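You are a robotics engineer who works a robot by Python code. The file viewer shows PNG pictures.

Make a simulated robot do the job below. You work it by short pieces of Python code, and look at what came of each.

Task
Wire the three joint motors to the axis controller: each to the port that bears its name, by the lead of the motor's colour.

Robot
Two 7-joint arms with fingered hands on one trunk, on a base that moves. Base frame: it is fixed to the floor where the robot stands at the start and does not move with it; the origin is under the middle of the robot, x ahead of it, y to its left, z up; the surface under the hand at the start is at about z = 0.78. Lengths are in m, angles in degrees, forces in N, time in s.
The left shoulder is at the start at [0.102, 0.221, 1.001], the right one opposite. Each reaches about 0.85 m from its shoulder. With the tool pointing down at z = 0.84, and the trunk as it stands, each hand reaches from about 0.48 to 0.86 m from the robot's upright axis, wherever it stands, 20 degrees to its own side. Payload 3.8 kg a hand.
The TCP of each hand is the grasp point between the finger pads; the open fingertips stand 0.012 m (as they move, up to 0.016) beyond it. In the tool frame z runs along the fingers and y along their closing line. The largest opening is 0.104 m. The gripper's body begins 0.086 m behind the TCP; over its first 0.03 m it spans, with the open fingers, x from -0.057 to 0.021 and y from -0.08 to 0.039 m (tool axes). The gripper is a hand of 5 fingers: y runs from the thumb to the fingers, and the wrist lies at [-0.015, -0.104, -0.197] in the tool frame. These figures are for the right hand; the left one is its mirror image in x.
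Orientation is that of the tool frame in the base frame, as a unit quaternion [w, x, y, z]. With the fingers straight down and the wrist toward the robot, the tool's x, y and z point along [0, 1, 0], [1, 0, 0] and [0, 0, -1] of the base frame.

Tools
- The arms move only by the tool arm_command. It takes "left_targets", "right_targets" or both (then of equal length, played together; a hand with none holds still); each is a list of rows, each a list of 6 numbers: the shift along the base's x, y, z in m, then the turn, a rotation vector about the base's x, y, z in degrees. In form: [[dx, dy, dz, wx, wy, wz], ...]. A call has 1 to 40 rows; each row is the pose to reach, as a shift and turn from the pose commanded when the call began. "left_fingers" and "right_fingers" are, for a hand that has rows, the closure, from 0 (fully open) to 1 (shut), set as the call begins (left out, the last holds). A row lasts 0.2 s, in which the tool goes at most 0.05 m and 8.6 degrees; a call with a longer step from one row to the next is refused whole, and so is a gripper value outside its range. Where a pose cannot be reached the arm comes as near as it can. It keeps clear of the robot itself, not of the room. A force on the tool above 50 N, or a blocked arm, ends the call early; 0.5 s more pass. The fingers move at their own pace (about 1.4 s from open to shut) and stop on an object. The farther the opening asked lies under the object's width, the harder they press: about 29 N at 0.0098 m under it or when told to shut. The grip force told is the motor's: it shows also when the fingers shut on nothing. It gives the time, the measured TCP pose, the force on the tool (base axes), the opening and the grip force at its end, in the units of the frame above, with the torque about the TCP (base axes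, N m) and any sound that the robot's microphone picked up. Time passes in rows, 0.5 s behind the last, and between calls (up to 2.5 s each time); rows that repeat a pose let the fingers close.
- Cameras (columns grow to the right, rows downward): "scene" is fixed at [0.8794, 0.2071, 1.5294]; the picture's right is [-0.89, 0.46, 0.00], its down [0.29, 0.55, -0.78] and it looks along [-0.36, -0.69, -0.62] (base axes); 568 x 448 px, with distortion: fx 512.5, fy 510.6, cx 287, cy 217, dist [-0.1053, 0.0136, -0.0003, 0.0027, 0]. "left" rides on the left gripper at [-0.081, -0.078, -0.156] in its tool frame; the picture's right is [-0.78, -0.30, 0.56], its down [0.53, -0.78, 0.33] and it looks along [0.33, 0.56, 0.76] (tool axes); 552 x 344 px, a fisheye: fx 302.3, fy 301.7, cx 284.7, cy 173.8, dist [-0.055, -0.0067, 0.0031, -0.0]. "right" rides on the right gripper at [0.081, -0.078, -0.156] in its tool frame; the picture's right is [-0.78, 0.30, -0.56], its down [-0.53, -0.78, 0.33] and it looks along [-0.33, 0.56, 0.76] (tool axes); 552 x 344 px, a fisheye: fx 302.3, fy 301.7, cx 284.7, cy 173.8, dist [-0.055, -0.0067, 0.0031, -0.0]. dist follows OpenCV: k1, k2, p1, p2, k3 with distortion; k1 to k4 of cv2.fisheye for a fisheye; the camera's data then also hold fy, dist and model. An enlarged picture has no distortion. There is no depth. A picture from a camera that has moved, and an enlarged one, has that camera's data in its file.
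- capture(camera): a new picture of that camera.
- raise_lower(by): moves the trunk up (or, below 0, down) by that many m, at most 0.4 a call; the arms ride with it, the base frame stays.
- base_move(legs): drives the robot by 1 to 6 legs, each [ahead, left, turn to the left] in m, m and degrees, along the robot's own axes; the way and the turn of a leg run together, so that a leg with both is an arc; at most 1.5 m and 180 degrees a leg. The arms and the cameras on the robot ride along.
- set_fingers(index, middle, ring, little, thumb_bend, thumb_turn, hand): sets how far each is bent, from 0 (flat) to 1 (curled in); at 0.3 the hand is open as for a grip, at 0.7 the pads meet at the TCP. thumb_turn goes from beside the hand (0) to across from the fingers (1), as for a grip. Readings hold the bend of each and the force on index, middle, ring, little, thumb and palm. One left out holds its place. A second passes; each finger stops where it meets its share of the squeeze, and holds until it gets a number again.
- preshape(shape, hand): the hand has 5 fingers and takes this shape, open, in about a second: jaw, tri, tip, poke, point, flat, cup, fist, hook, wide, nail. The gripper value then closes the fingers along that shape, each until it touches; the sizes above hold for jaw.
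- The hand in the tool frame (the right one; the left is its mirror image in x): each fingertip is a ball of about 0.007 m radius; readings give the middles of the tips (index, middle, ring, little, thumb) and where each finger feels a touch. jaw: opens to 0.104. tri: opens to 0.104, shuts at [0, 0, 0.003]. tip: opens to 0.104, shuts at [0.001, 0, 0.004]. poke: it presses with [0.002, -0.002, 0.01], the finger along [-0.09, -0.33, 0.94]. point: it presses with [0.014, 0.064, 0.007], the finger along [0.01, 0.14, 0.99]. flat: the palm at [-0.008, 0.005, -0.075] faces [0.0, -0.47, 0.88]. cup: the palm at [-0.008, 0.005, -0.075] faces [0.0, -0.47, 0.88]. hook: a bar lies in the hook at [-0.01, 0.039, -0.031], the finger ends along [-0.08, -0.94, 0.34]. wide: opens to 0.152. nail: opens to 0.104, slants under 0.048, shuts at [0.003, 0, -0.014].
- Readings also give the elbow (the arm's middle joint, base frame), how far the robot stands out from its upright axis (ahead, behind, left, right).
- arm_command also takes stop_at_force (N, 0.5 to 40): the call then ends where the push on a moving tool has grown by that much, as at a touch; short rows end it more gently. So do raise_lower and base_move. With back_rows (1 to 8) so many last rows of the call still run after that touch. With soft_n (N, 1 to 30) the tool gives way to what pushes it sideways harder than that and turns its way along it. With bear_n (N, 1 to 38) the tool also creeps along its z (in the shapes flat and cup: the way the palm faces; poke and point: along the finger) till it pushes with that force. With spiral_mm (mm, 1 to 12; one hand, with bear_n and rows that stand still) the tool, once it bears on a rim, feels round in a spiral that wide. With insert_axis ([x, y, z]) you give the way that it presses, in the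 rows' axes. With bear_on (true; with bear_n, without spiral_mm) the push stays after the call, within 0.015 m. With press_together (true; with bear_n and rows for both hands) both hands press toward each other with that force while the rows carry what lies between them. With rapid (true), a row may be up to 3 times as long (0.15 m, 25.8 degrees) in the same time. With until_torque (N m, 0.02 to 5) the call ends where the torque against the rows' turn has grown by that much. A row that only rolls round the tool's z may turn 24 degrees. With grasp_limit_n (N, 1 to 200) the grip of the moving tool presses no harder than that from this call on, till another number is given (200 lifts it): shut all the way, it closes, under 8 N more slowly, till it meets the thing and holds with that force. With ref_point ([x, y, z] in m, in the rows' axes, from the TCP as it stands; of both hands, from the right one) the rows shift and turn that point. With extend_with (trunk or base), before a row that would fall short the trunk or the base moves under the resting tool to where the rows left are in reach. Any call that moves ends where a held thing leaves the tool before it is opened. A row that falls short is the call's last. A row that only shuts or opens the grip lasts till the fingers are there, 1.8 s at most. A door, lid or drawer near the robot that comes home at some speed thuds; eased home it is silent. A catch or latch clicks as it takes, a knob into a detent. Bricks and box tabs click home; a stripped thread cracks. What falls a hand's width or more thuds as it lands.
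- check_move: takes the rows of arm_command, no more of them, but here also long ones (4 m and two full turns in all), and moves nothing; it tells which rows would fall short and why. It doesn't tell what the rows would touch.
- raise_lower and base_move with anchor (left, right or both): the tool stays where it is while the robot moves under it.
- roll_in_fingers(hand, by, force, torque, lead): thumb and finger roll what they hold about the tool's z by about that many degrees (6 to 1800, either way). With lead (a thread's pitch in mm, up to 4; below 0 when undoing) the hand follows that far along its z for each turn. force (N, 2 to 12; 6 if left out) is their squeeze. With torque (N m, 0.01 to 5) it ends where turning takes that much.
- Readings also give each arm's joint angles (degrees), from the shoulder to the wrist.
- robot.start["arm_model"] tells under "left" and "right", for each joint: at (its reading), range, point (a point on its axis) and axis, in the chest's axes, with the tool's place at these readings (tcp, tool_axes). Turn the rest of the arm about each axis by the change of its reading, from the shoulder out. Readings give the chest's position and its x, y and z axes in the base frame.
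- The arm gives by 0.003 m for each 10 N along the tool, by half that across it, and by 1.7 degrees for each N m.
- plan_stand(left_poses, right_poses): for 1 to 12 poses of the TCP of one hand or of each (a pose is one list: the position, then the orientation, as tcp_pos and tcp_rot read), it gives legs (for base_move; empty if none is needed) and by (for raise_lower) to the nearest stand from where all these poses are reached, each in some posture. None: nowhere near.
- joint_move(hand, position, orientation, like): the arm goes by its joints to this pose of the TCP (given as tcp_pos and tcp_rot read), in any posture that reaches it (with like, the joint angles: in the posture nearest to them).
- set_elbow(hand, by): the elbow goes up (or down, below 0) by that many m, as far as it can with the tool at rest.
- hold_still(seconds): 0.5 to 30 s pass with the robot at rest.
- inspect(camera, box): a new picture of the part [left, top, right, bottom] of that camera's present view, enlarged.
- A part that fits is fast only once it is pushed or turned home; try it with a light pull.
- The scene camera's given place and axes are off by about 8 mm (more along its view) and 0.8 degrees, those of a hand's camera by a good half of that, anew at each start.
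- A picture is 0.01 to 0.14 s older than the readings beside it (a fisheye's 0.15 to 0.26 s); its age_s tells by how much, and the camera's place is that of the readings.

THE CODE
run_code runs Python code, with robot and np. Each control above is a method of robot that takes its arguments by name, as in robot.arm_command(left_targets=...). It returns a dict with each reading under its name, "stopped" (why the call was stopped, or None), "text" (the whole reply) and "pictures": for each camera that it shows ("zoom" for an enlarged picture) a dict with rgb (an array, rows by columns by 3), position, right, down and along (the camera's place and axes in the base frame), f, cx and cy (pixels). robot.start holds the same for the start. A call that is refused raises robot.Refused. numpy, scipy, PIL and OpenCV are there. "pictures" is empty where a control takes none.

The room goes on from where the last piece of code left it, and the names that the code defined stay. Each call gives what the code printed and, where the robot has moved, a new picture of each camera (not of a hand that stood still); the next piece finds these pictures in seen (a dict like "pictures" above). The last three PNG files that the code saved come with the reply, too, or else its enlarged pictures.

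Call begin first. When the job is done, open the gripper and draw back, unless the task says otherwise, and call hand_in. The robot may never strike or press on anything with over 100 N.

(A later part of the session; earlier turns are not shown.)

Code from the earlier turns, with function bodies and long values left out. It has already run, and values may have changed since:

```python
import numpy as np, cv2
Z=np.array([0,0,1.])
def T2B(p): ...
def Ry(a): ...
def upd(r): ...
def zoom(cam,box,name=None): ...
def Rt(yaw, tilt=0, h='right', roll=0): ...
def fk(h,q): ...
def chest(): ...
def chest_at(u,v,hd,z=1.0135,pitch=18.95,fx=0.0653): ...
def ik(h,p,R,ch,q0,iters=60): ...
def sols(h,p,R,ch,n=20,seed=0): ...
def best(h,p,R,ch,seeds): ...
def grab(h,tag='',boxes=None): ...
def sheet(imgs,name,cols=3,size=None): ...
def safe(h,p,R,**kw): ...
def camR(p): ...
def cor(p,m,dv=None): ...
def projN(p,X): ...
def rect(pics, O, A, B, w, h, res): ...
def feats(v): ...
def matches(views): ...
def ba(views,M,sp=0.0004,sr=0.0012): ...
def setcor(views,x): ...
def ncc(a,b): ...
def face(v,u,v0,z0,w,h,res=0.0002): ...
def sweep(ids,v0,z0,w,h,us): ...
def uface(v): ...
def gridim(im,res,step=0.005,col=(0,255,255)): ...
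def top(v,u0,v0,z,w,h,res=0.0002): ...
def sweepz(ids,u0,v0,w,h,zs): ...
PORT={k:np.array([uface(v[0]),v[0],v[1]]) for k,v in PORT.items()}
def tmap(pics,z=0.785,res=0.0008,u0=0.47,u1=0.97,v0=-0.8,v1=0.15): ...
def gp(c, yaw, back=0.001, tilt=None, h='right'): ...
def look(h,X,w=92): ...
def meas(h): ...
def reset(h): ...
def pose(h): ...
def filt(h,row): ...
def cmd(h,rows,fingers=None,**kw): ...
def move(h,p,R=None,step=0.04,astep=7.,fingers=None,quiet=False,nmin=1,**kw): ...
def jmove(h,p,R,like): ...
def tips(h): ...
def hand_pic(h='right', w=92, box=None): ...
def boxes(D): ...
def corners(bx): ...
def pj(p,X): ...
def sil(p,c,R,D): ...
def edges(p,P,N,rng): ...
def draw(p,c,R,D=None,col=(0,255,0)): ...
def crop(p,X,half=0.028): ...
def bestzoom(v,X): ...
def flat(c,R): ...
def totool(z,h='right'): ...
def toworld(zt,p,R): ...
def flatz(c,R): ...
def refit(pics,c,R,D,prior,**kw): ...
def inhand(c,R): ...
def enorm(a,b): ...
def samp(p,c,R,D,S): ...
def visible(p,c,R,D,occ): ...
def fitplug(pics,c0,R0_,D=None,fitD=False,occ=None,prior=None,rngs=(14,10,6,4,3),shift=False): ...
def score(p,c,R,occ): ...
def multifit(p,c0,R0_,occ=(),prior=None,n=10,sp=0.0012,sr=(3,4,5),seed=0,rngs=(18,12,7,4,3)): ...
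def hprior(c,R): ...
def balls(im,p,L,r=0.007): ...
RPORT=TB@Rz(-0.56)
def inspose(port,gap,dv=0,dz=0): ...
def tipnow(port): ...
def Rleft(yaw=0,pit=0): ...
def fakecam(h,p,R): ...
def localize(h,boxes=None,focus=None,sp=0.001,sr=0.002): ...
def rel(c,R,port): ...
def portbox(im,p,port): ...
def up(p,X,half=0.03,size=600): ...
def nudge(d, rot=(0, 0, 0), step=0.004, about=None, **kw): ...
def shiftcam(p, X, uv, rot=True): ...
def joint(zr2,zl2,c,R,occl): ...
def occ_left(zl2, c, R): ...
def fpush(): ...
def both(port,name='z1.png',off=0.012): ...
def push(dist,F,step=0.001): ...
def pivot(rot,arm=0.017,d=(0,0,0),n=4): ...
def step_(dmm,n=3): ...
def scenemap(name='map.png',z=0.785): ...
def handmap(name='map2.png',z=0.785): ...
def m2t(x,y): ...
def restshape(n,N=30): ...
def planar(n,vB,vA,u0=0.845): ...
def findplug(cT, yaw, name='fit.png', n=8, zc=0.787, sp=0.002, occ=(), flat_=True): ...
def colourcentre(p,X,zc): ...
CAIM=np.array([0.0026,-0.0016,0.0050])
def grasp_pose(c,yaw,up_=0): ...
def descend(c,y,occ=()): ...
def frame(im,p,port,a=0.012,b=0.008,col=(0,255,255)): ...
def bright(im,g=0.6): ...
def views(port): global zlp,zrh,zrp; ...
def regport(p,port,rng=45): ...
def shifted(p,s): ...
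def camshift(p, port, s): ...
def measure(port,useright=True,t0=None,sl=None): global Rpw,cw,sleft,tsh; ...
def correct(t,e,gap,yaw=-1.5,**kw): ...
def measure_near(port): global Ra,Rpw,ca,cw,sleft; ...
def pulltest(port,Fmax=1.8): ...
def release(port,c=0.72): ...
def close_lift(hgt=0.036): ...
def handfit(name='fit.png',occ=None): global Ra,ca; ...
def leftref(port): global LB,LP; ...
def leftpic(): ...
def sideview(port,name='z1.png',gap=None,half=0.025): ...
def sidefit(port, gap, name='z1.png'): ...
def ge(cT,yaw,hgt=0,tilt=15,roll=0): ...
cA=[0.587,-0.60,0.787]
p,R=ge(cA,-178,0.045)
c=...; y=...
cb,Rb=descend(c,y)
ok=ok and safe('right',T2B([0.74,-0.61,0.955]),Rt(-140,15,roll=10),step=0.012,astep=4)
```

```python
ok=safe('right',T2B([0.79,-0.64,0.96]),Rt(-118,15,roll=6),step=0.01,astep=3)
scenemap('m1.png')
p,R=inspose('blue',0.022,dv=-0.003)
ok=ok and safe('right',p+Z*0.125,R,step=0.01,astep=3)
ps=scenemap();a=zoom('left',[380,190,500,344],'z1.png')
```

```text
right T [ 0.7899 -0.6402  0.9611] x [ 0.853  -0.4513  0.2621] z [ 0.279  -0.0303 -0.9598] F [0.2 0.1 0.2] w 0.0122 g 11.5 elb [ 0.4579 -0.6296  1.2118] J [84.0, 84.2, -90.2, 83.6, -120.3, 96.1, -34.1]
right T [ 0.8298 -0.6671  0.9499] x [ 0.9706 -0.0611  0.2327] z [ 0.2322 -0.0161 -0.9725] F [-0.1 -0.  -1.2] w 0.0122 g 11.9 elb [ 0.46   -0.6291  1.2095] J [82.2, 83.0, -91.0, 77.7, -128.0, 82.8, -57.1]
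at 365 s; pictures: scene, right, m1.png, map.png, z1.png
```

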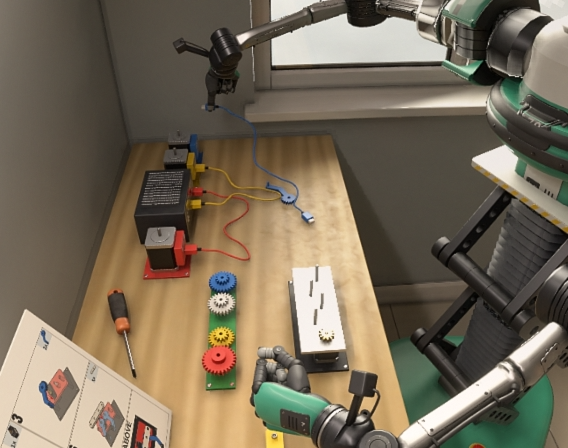

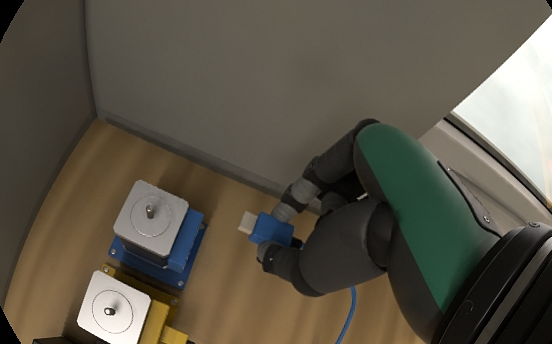

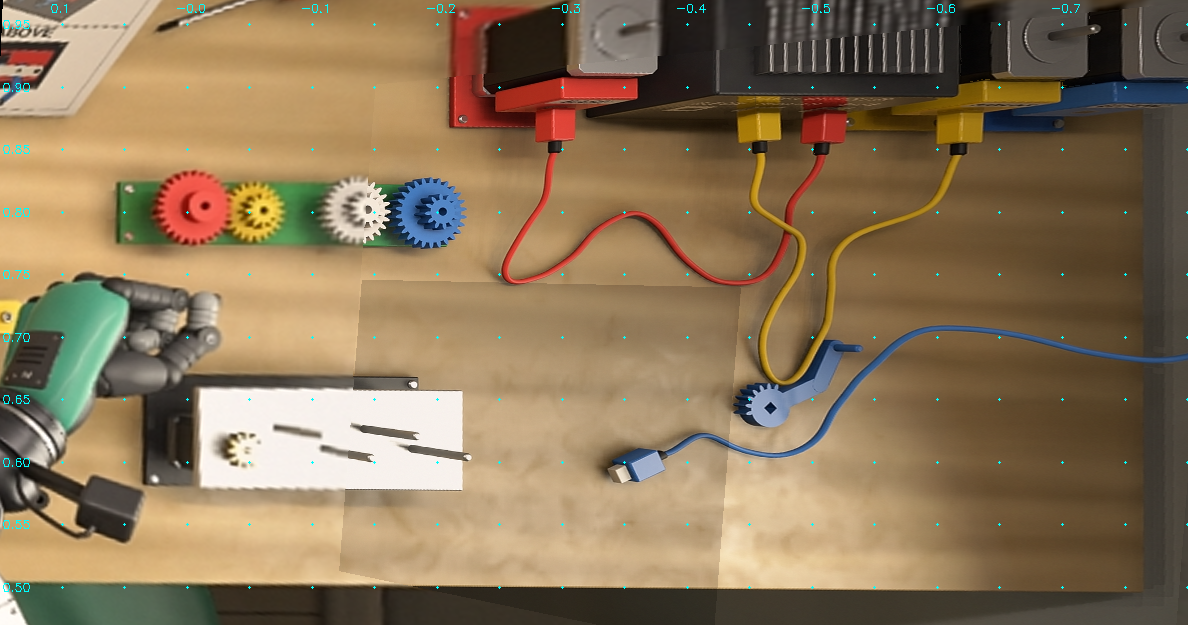

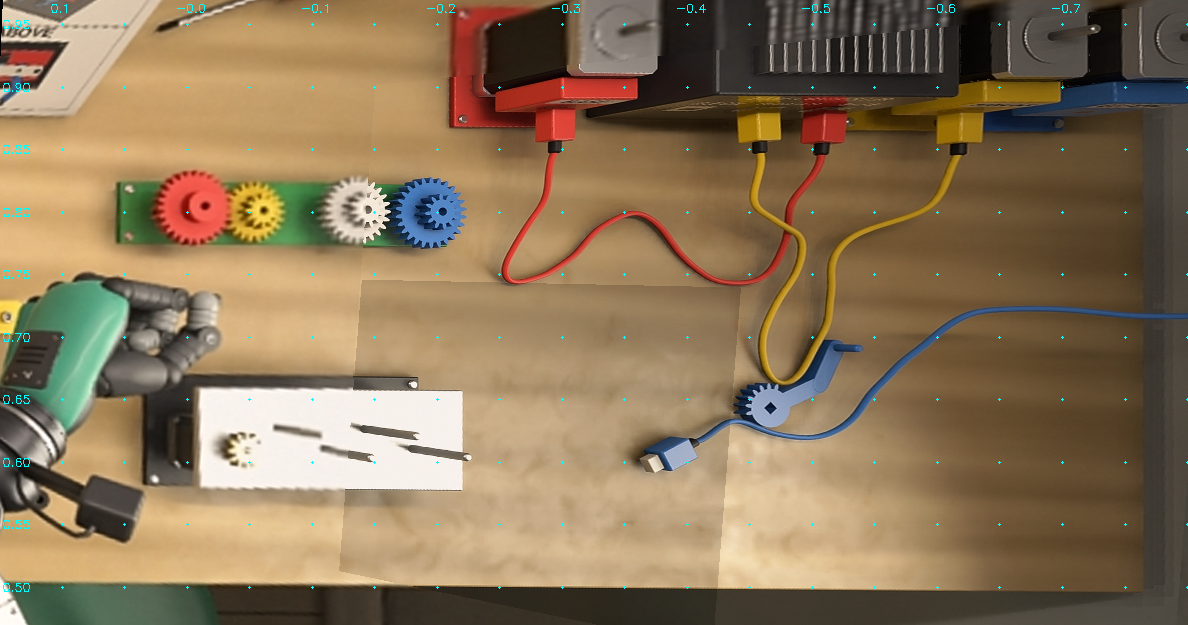

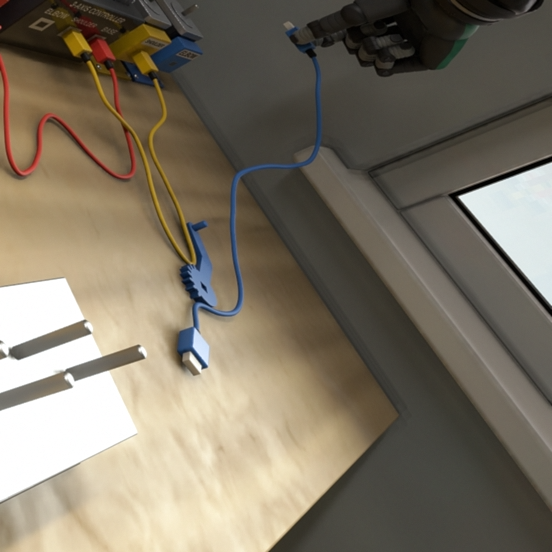

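```python
handfit('h.png')
p,R=inspose('blue',0.026,dv=-0.003);dR=RPORT@Ry(-4)@RPORT.T
safe('right',p+Z*0.05,dR@R,step=0.01,astep=3);scenemap('m1.png')
safe('right',p,dR@R,step=0.008,astep=3,stop_at_force=4)
upd(robot.hold_still(seconds=0.6));tips('right')
t,e=measure('blue');ps=scenemap()
```

```text
scores [1.97, 1.96, 1.96, 1.96, 1.96, 1.96]
centre [ 2.1371 -3.0907  6.4588] yaw,pitch(+ nose down),roll [0.2 0.5 3.8] tip in plug axes [24.7787  3.187  -5.8871]
right T [ 0.8258 -0.6676  0.8777] x [0.9438 0.     0.3305] z [ 0.3298 -0.0645 -0.9418] F [ 0.3  0.2 -0.1] w 0.0122 g 11.7 elb [ 0.4631 -0.6278  1.1942] J [73.2, 82.0, -95.6, 79.5, -135.5, 71.1, -43.2]
right T [ 0.8261 -0.6672  0.8269] x [0.9436 0.0004 0.331 ] z [ 0.3303 -0.0648 -0.9417] F [-0.6 -0.5  0. ] w 0.0122 g 12.2 elb [ 0.4774 -0.6091  1.1789] J [68.1, 76.7, -97.5, 73.1, -135.7, 65.6, -38.8]
  w 0.0122 g 11.9 ff [11.4, 0.0, 0.0, 0.1, 11.5, 0.0] idx [0.0013, 0.0121, 0.0036] th [0.0016, -0.0159, 0.0032] touch [[0.0007, 0.0076, 0.0041], None, None, None, [0.0007, -0.0099, 0.0022]]
scores [1.93, 1.93, 1.93, 1.93, 1.93, 1.92]
centre [ 2.8985 -3.6224  5.5071] yaw,pitch(+ nose down),roll [ 1.3 -2.   3.6] tip in plug axes [25.2546  4.0835 -3.8448]
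reg blue [-32.2 -23. ] 0.34
reg blue [-4.7  1.5] 0.87
right cam shift [-4.4  0.7 -1.1]
tip from port mm [-29.71  -1.3    2.11] yaw,pitch(+down),roll [ 1.1 -6.4 -0.1]
score 3.2802998065135824
tip from port mm [-29.55  -1.12   2.21] yaw,pitch(+down),roll [ 0.1 -4.1  2.9]
at 370 s; pictures: scene, right, h.png, z1.png, map.png
```

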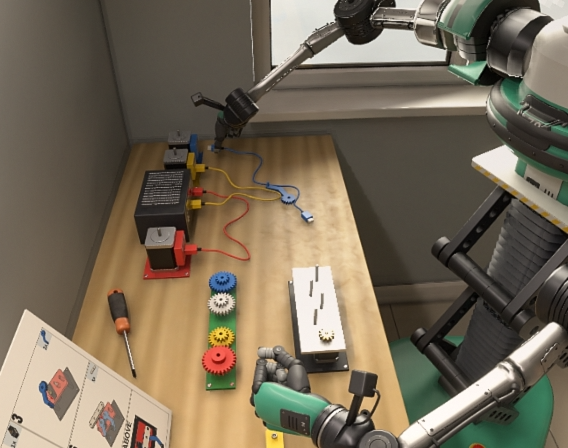

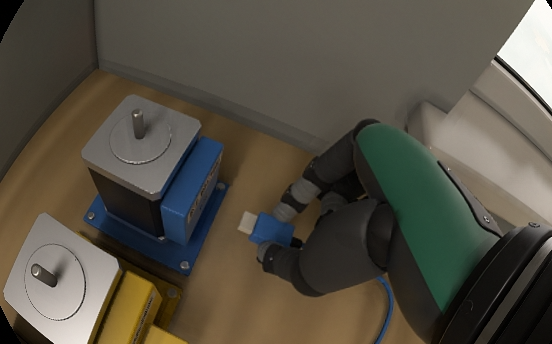

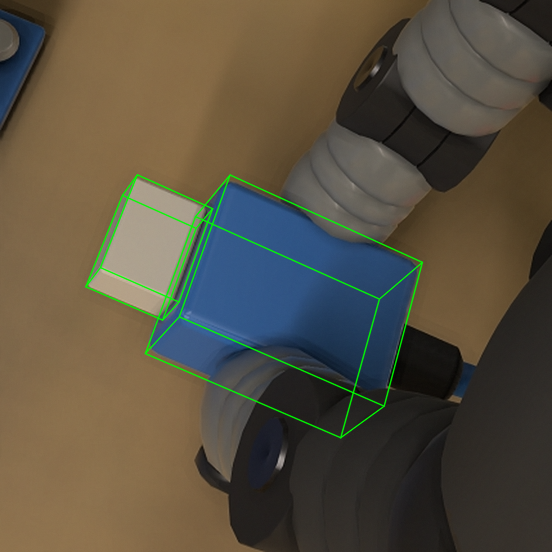

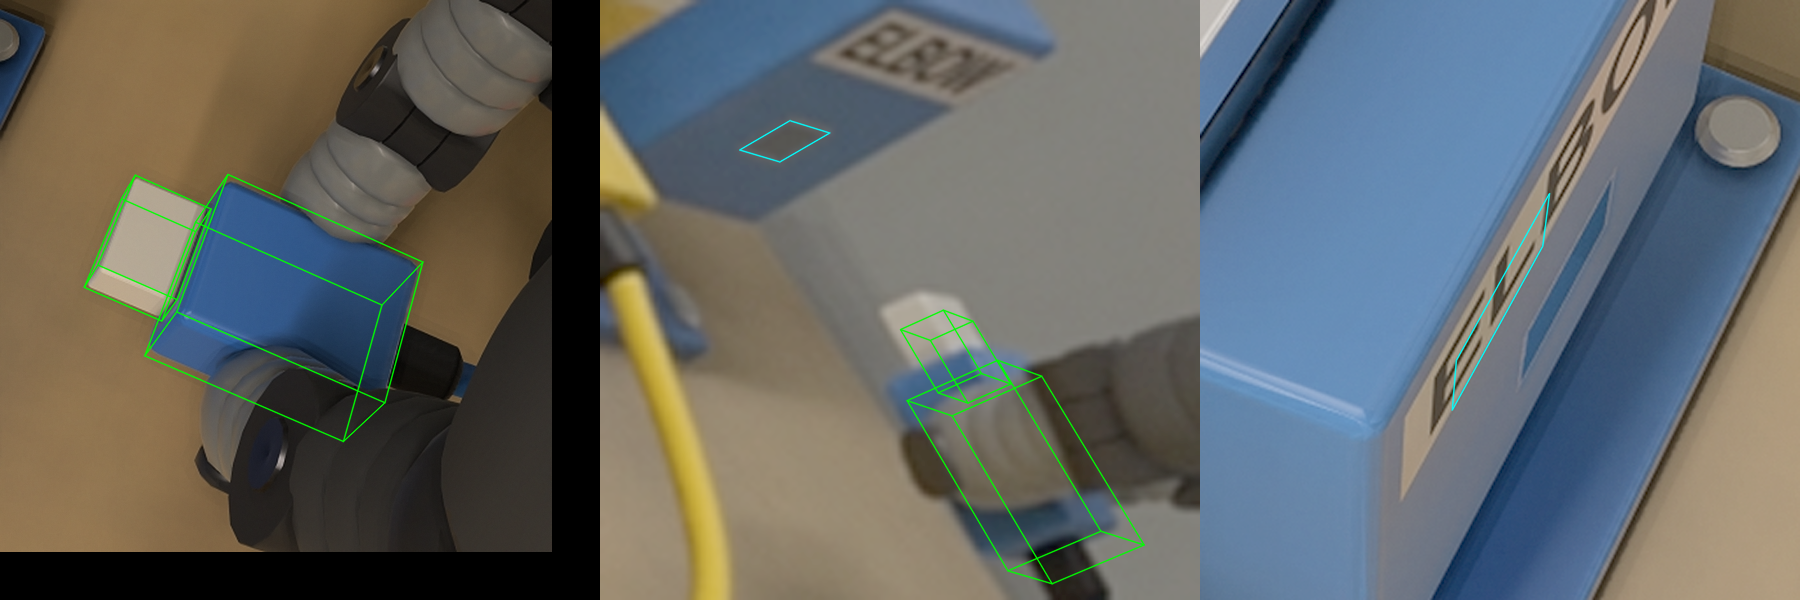

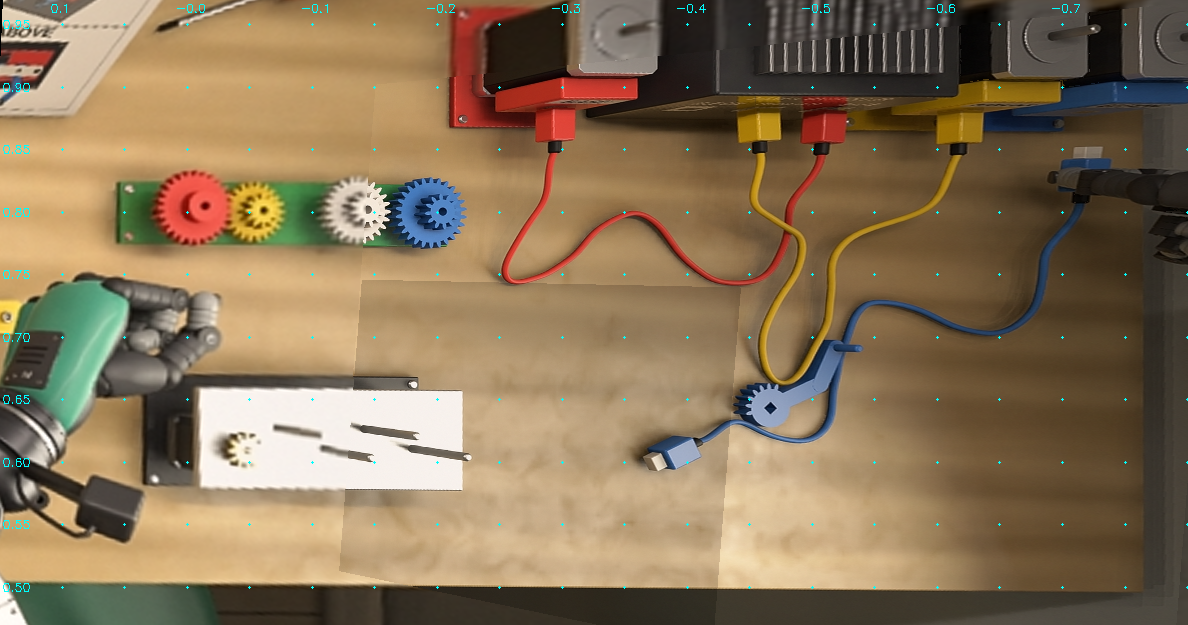

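```python
_reg=regport
def regport(p,port,rng=45):
    if port=='blue' and np.linalg.norm(p['position']-T2B(PORT['blue']))<0.3:
        q=dict(p,rgb=p['rgb'][...,::-1]);return _reg(q,port,rng)
    return _reg(p,port,rng)
t,e=measure('blue')
```

```text
scores [1.95, 1.95, 1.95, 1.95, 1.95, 1.94]
centre [ 2.8985 -3.6187  5.5103] yaw,pitch(+ nose down),roll [ 1.3 -2.   3.6] tip in plug axes [25.2554  4.0846 -3.8511]
reg blue [  5.3 -34.6] 0.88
reg blue [-4.7  1.5] 0.87
right cam shift [-1.1  3.4 -1.9]
tip from port mm [-26.4    1.48   1.32] yaw,pitch(+down),roll [ 1.1 -6.3 -0.1]
score 3.932093124223247
tip from port mm [-26.44   1.9    2.2 ] yaw,pitch(+down),roll [ 1.8 -7.9  1.1]
at 370 s; pictures: h.png, z1.png
```

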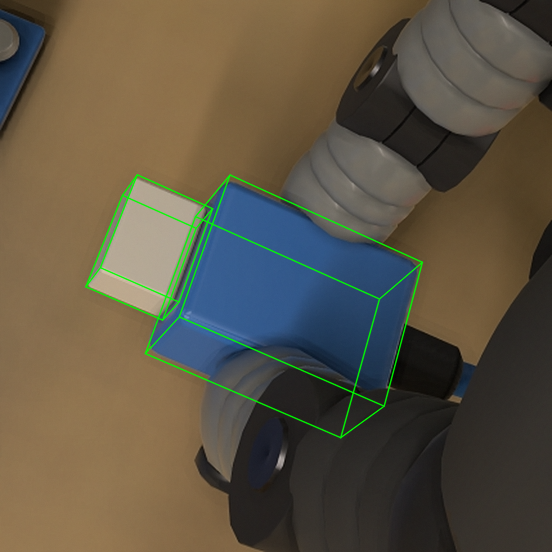

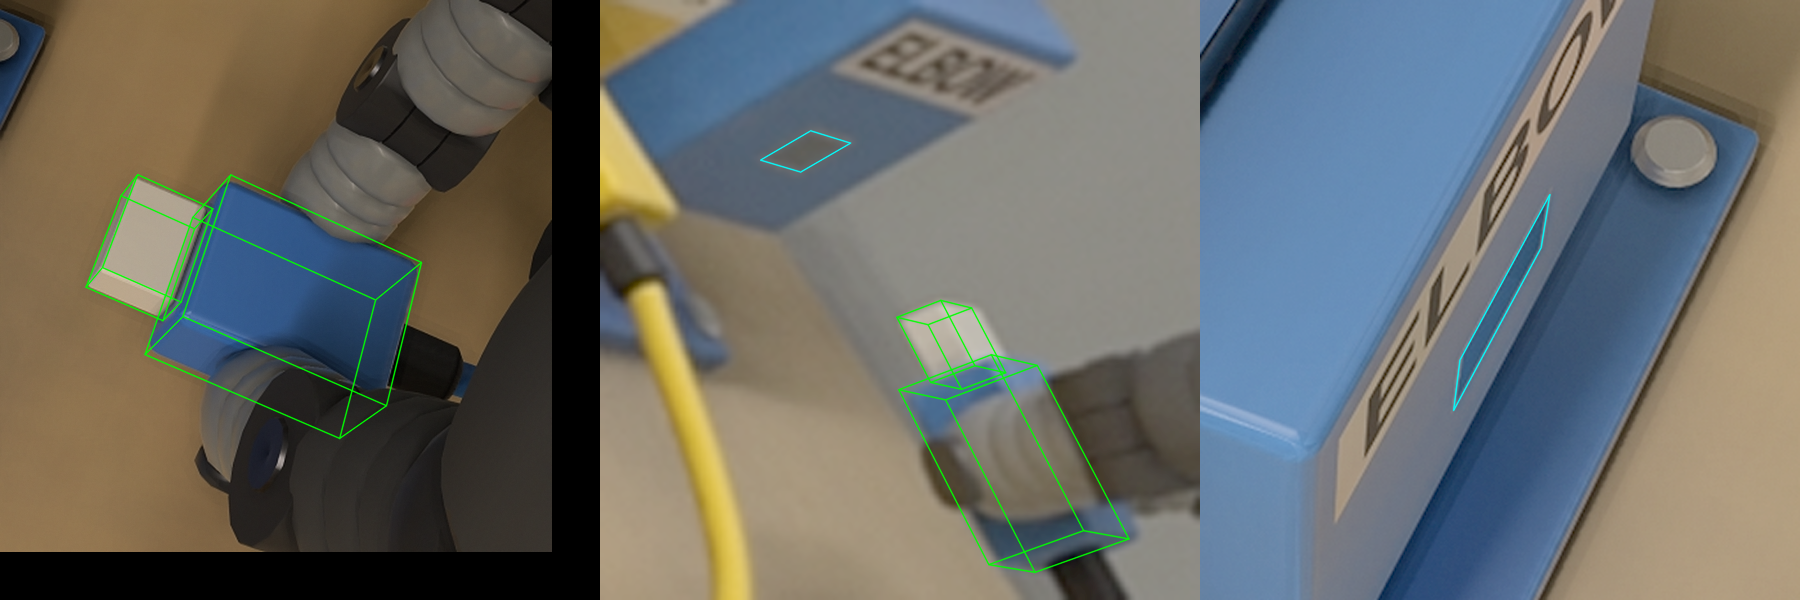

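```python
leftref('blue')
e=np.array([e[0],-7.0,-2.0])
correct(t,e,0.005,stop_at_force=3);upd(robot.hold_still(seconds=0.6));tips('right')
t,e=sidefit('blue',0.005);ps=scenemap()
```

```text
reg blue [-4.9  1.4] 0.87
right T [ 0.8475 -0.668   0.8274] x [ 0.9741 -0.0662  0.2162] z [ 0.2136 -0.0433 -0.976 ] F [-0.3  0.3 -0.2] w 0.0122 g 11.8 elb [ 0.5063 -0.58    1.1622] J [69.6, 68.0, -95.3, 57.1, -126.3, 68.7, -51.5]
  w 0.0122 g 11.5 ff [11.4, 0.0, 0.0, 0.0, 11.4, 0.1] idx [0.0013, 0.0121, 0.0036] th [0.0016, -0.0159, 0.0032] touch [[0.001, 0.0083, 0.0041], None, None, None, [0.0003, -0.0098, 0.0036]]
scores [1.67, 1.67, 1.67, 1.67, 1.67, 1.67, 1.66, 1.66]
tip from port mm [-6.24  0.03  1.19] yaw,pitch(+down),roll [ 0.1 -1.2 -0. ]
at 372 s; pictures: scene, right, z1.png, map.png
```

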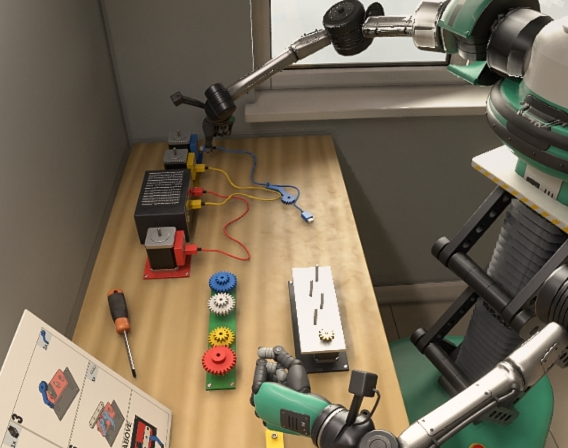

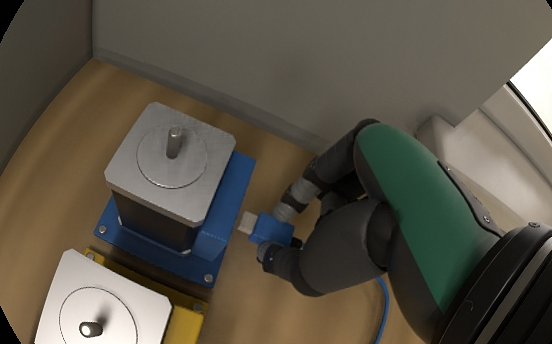

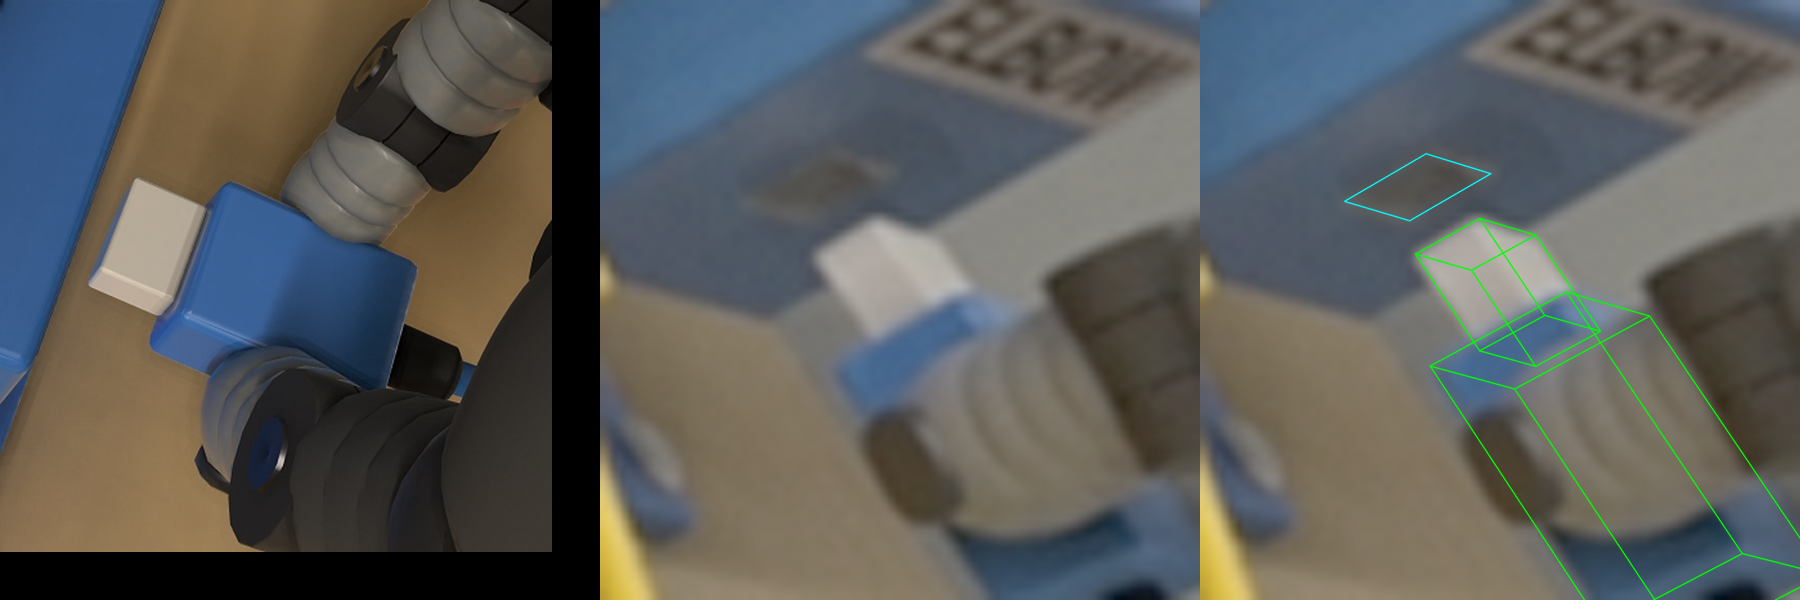

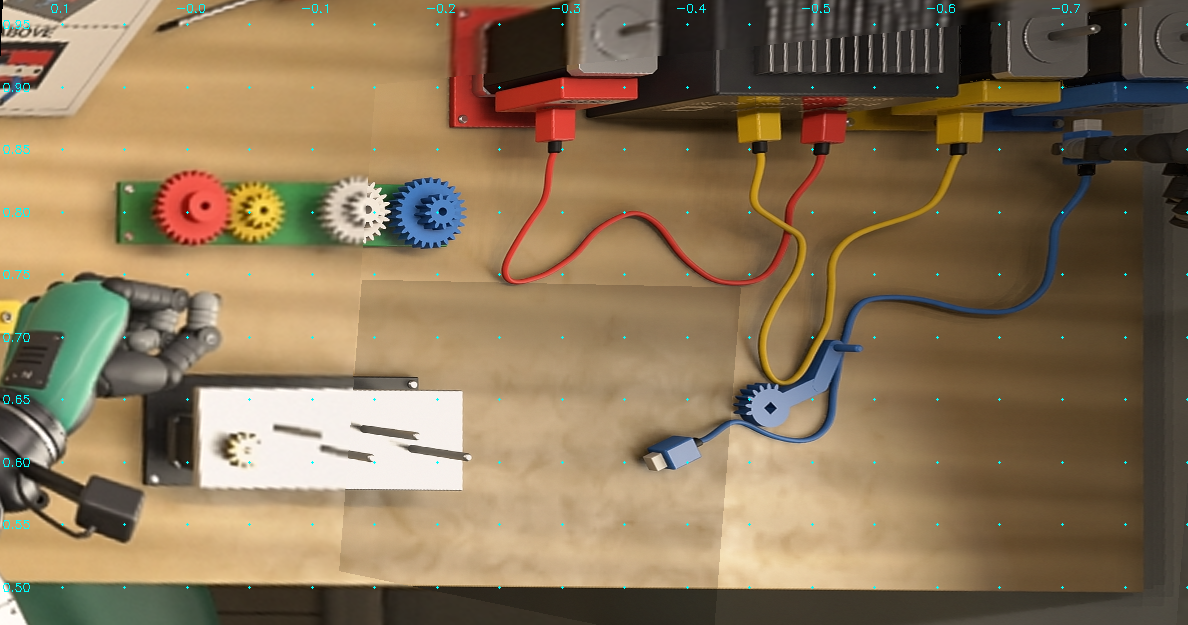

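```python
nudge([2,0,-1.2],(0,0.5,0))
p_s=pose('right')[0]
r=push(0.011,4)
zt=sideview('blue','z0.png',gap=0.007)
```

```text
right T [ 0.85   -0.668   0.8267] x [ 0.9758 -0.066   0.2084] z [ 0.2058 -0.044  -0.9776] F [ 0.4 -0.5 -0.7] w 0.0122 g 12.1 elb [ 0.5094 -0.5771  1.1638] J [69.7, 66.9, -95.1, 55.4, -125.8, 68.7, -52.7]
STOPPED stopped in row 10 (right hand): the force on the tool changed by as much as was asked; the commanded pose now lies on the row's line, as far along as the tool got
went [ 6.7 -1.9  0.7] F [-2.4 -0.7 -0.1] T [-0.03  0.01  0.02] []
  w 0.0113 g 12.6 ff [11.3, 0.1, 0.0, 0.0, 10.7, 0.1] idx [0.0014, 0.0114, 0.0045] th [-0.0004, -0.0152, 0.0031] touch [[-0.0001, 0.0072, 0.0038], None, None, None, [0.0001, -0.0111, 0.0033]]
at 375 s; pictures: scene, right, z0.png
```

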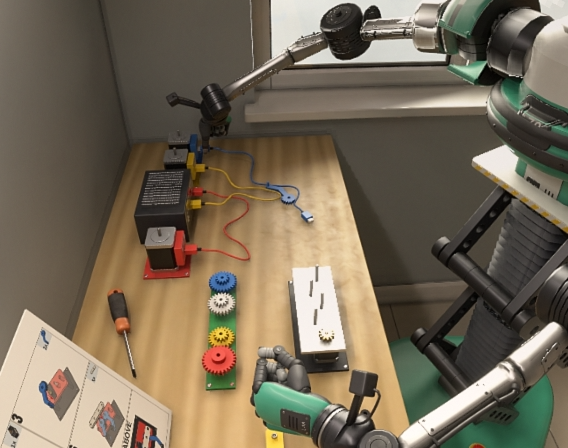

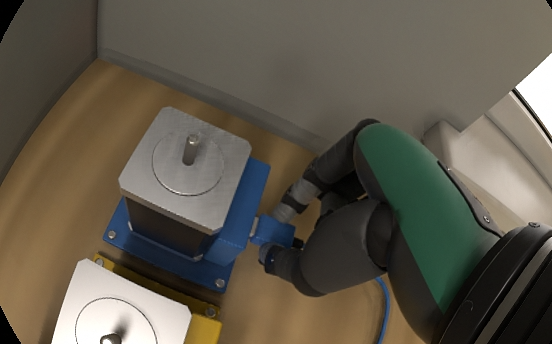

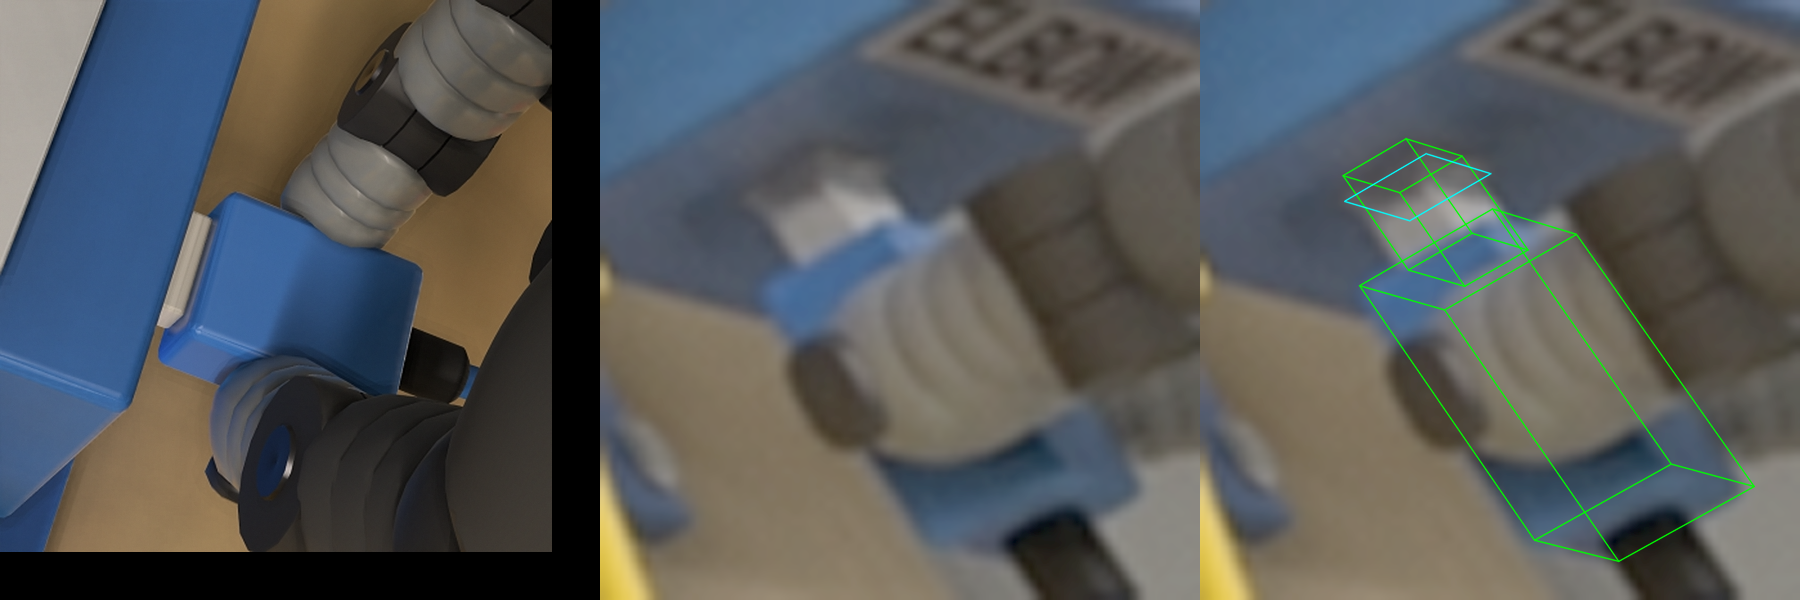

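```python
pivot((-2.5,2,0),arm=0.021)
cmd('right',[[0]*6]*2,fingers=1.0,grasp_limit_n=17)
r=push(0.012,9)
zt=sideview('blue','z0.png',gap=0.0)
```

```text
went [ 6.6 -0.5  1. ] F [-3.7 -0.6 -0.5] T [-0.01  0.04  0.01] []
STOPPED stopped in row 9 (right hand): the force on the tool changed by as much as was asked; the commanded pose now lies on the row's line, as far along as the tool got
went [9.6 0.9 1.7] F [-6.2  0.1  0.4] T [ 0.02  0.05 -0.01] []
  w 0.0117 g 17.6 ff [16.2, 0.1, 0.0, 0.1, 16.1, 0.1] idx [0.0014, 0.0114, 0.0045] th [0.0, -0.0158, 0.0027] touch [[0.001, 0.0073, 0.004], None, None, None, [0.0003, -0.0106, 0.0035]]
at 380 s; pictures: scene, right, z0.png
```

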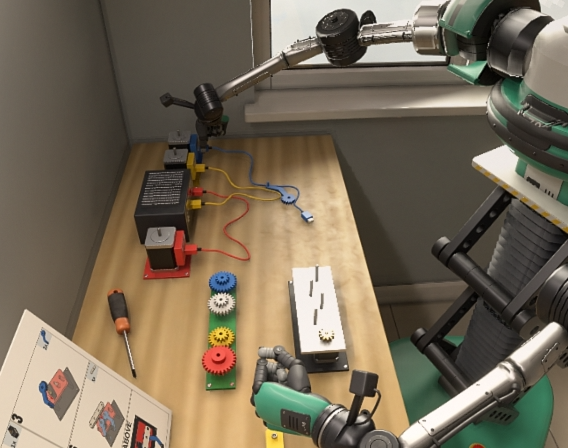

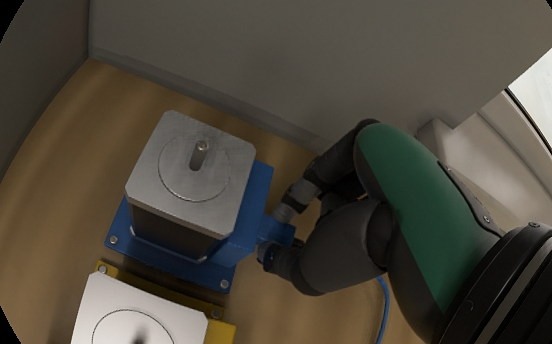

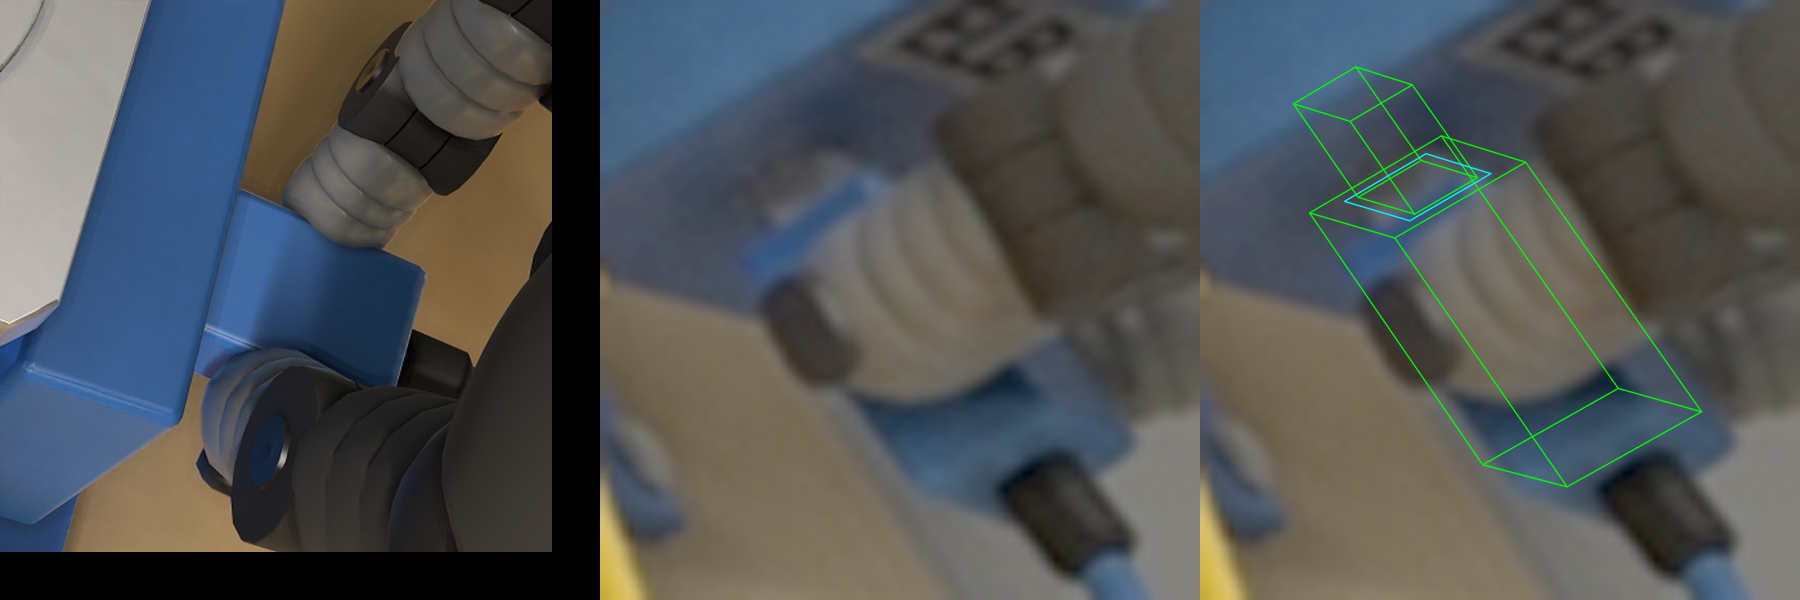

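```python
r=push(0.011,8,step=0.0008)
zt=sideview('blue','z0.png',gap=0.0)
if fpush()[0]>-11:
    r=push(0.006,7,step=0.0005)
    zt=sideview('blue','z1.png',gap=0.0)
```

```text
STOPPED stopped in row 10 (right hand): the force on the tool changed by as much as was asked; the commanded pose now lies on the row's line, as far along as the tool got
went [11.8  0.1  2. ] F [-6.9  1.1  1.4] T [0.01 0.02 0.02] []
  w 0.0117 g 16.8 ff [16.3, 0.0, 0.0, 0.0, 16.0, 0.1] idx [0.0014, 0.0114, 0.0045] th [0.0, -0.0158, 0.0027] touch [[0.0015, 0.0067, 0.0045], None, None, None, [0.0001, -0.0104, 0.0031]]
went [16.2 -0.5  1.5] F [-11.3   0.3   1.2] T [-0.01  0.03  0.03] []
  w 0.0104 g 17.0 ff [15.6, 0.0, 0.0, 0.0, 15.6, 0.1] idx [0.001, 0.0122, 0.0035] th [-0.0017, -0.0149, 0.0033] touch [[0.0, 0.0085, 0.0045], None, None, None, [-0.001, -0.0096, 0.0032]]
at 385 s; pictures: scene, right, z0.png, z1.png
```

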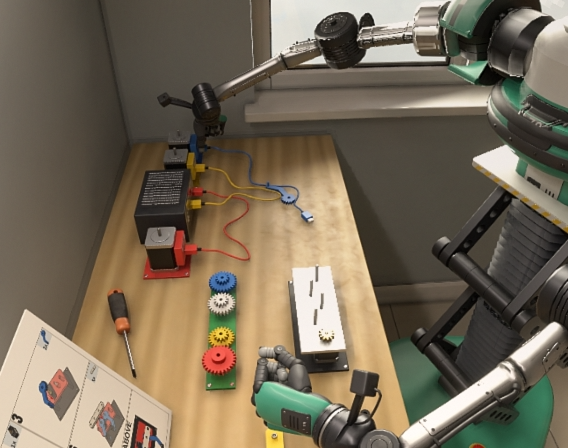

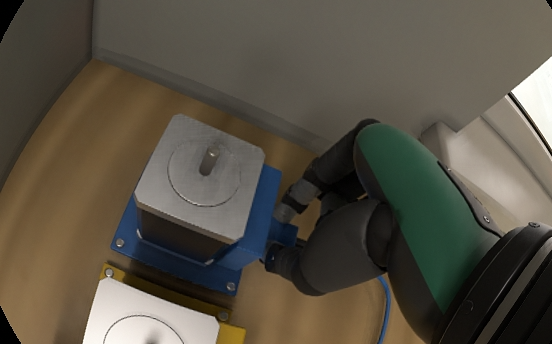

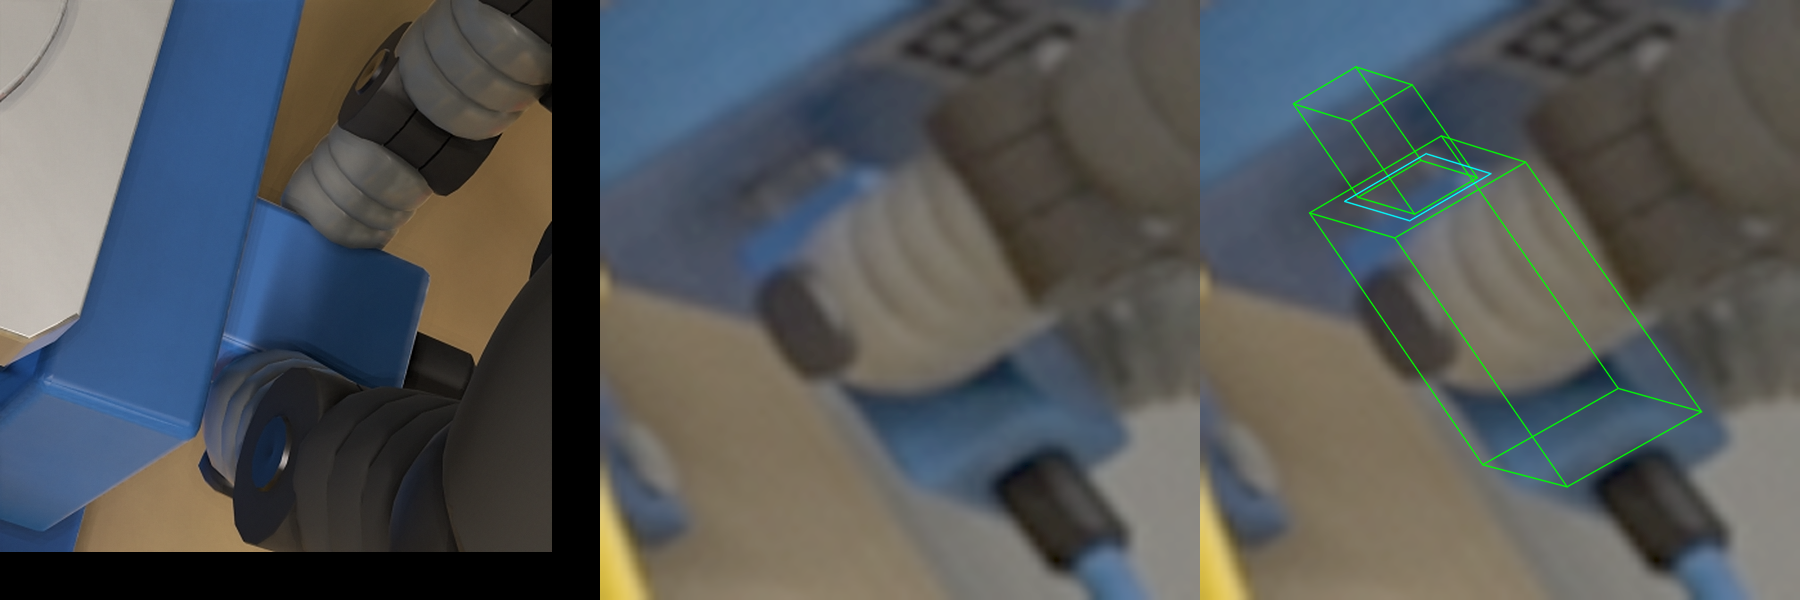

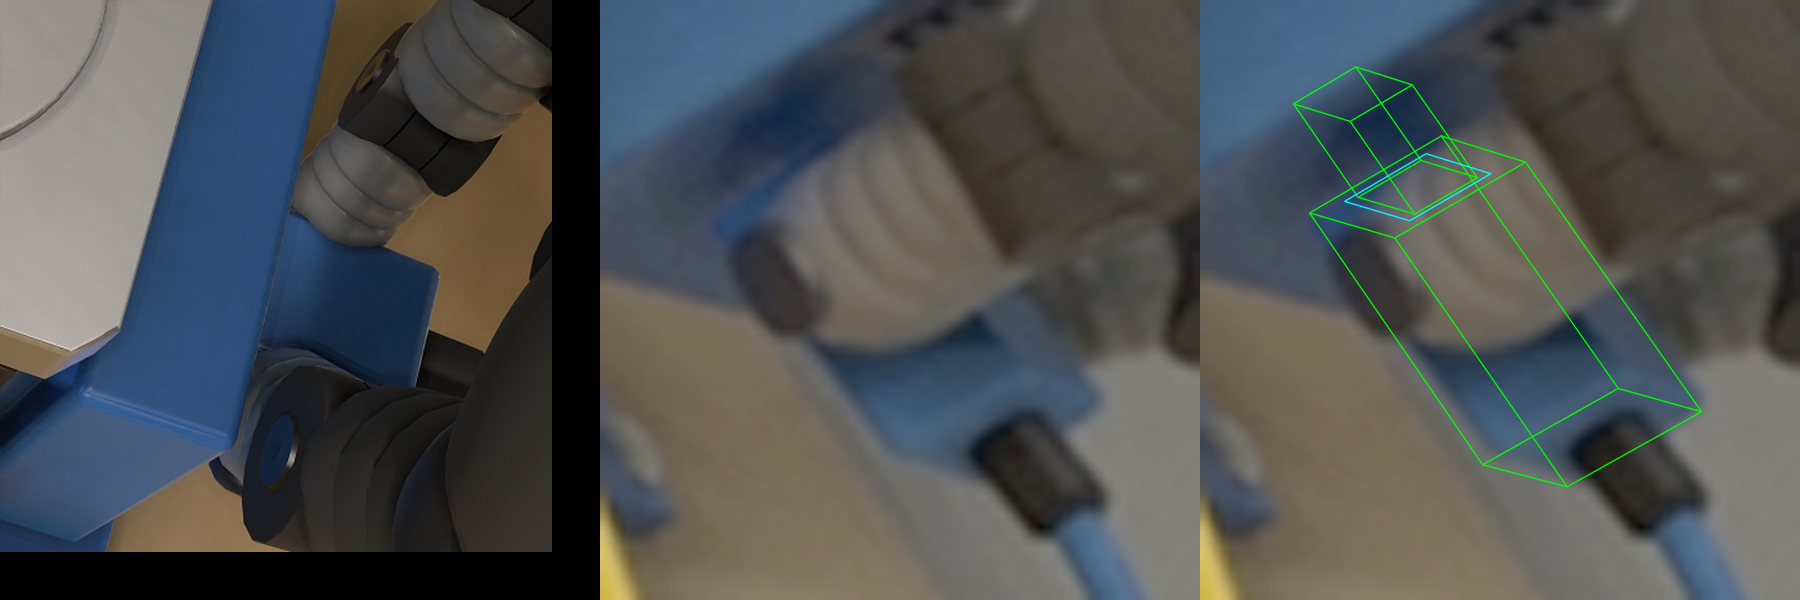

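```python
def pulltest(port,Fmax=1.6):
    for k in range(20):
        F=fpush()[0]
        step_([-1.6 if F<-4 else -0.8,0,0],4)
        if fpush()[0]>Fmax: break
    sideview(port,'z0.png',gap=0.0)
    step_([2.4,0,0],4)
step_([2,0,0],5);sideview('blue','z2.png',gap=0.0)
pulltest('blue');release('blue',0.72)
```

```text
went [16.5  0.2  1.3] F [-13.4   1.5   1.8]
went [16.2  0.3  1. ] F [-11.6   0.6  -0.3]
went [16.6 -0.6  1.9] F [-9.3  0.1  0.5]
went [14.1  1.   0.2] F [-6.8  0.2  1.5]
went [13.6  1.2  0.1] F [-3.7 -0.2  1.3]
went [13.9  0.5  0.5] F [-4.6  0.  -0.5]
went [13.8  0.2  1. ] F [-1.2  0.1 -1.5]
went [12.2  0.9  0.8] F [ 2.3 -1.6 -0.2]
went [14.1  1.5  1.2] F [-1.8 -0.  -0.4]
  w 0.0289 g 0.1 ff [0.1, 0.0, 0.0, 0.1, 0.0, 0.0] idx [-0.0002, 0.0219, 0.0045] th [-0.0007, -0.0233, 0.0034] touch [[0.0012, 0.0071, 0.0045], None, None, None, [0.0009, -0.0113, 0.003]]
[ 0.1 -1.  -0.5]
right T [ 0.8592 -0.6674  0.8496] x [ 0.9787 -0.1115  0.1724] z [ 0.1677 -0.0503 -0.9846] F [ 0.2 -1.1 -0.8] w 0.0289 g 0.1 elb [ 0.5177 -0.5596  1.1656] J [72.3, 63.9, -93.6, 49.6, -124.0, 73.3, -57.3]
right T [ 0.8194 -0.6669  0.9094] x [ 0.9785 -0.1119  0.1733] z [ 0.1686 -0.0501 -0.9844] F [ 0.2 -1.3 -0.1] w 0.0289 g 0.2 elb [ 0.4765 -0.616   1.1996] J [77.3, 78.5, -91.6, 72.7, -127.0, 83.3, -54.0]
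at 399 s; pictures: scene, right, z2.png, z0.png, z1.png
```

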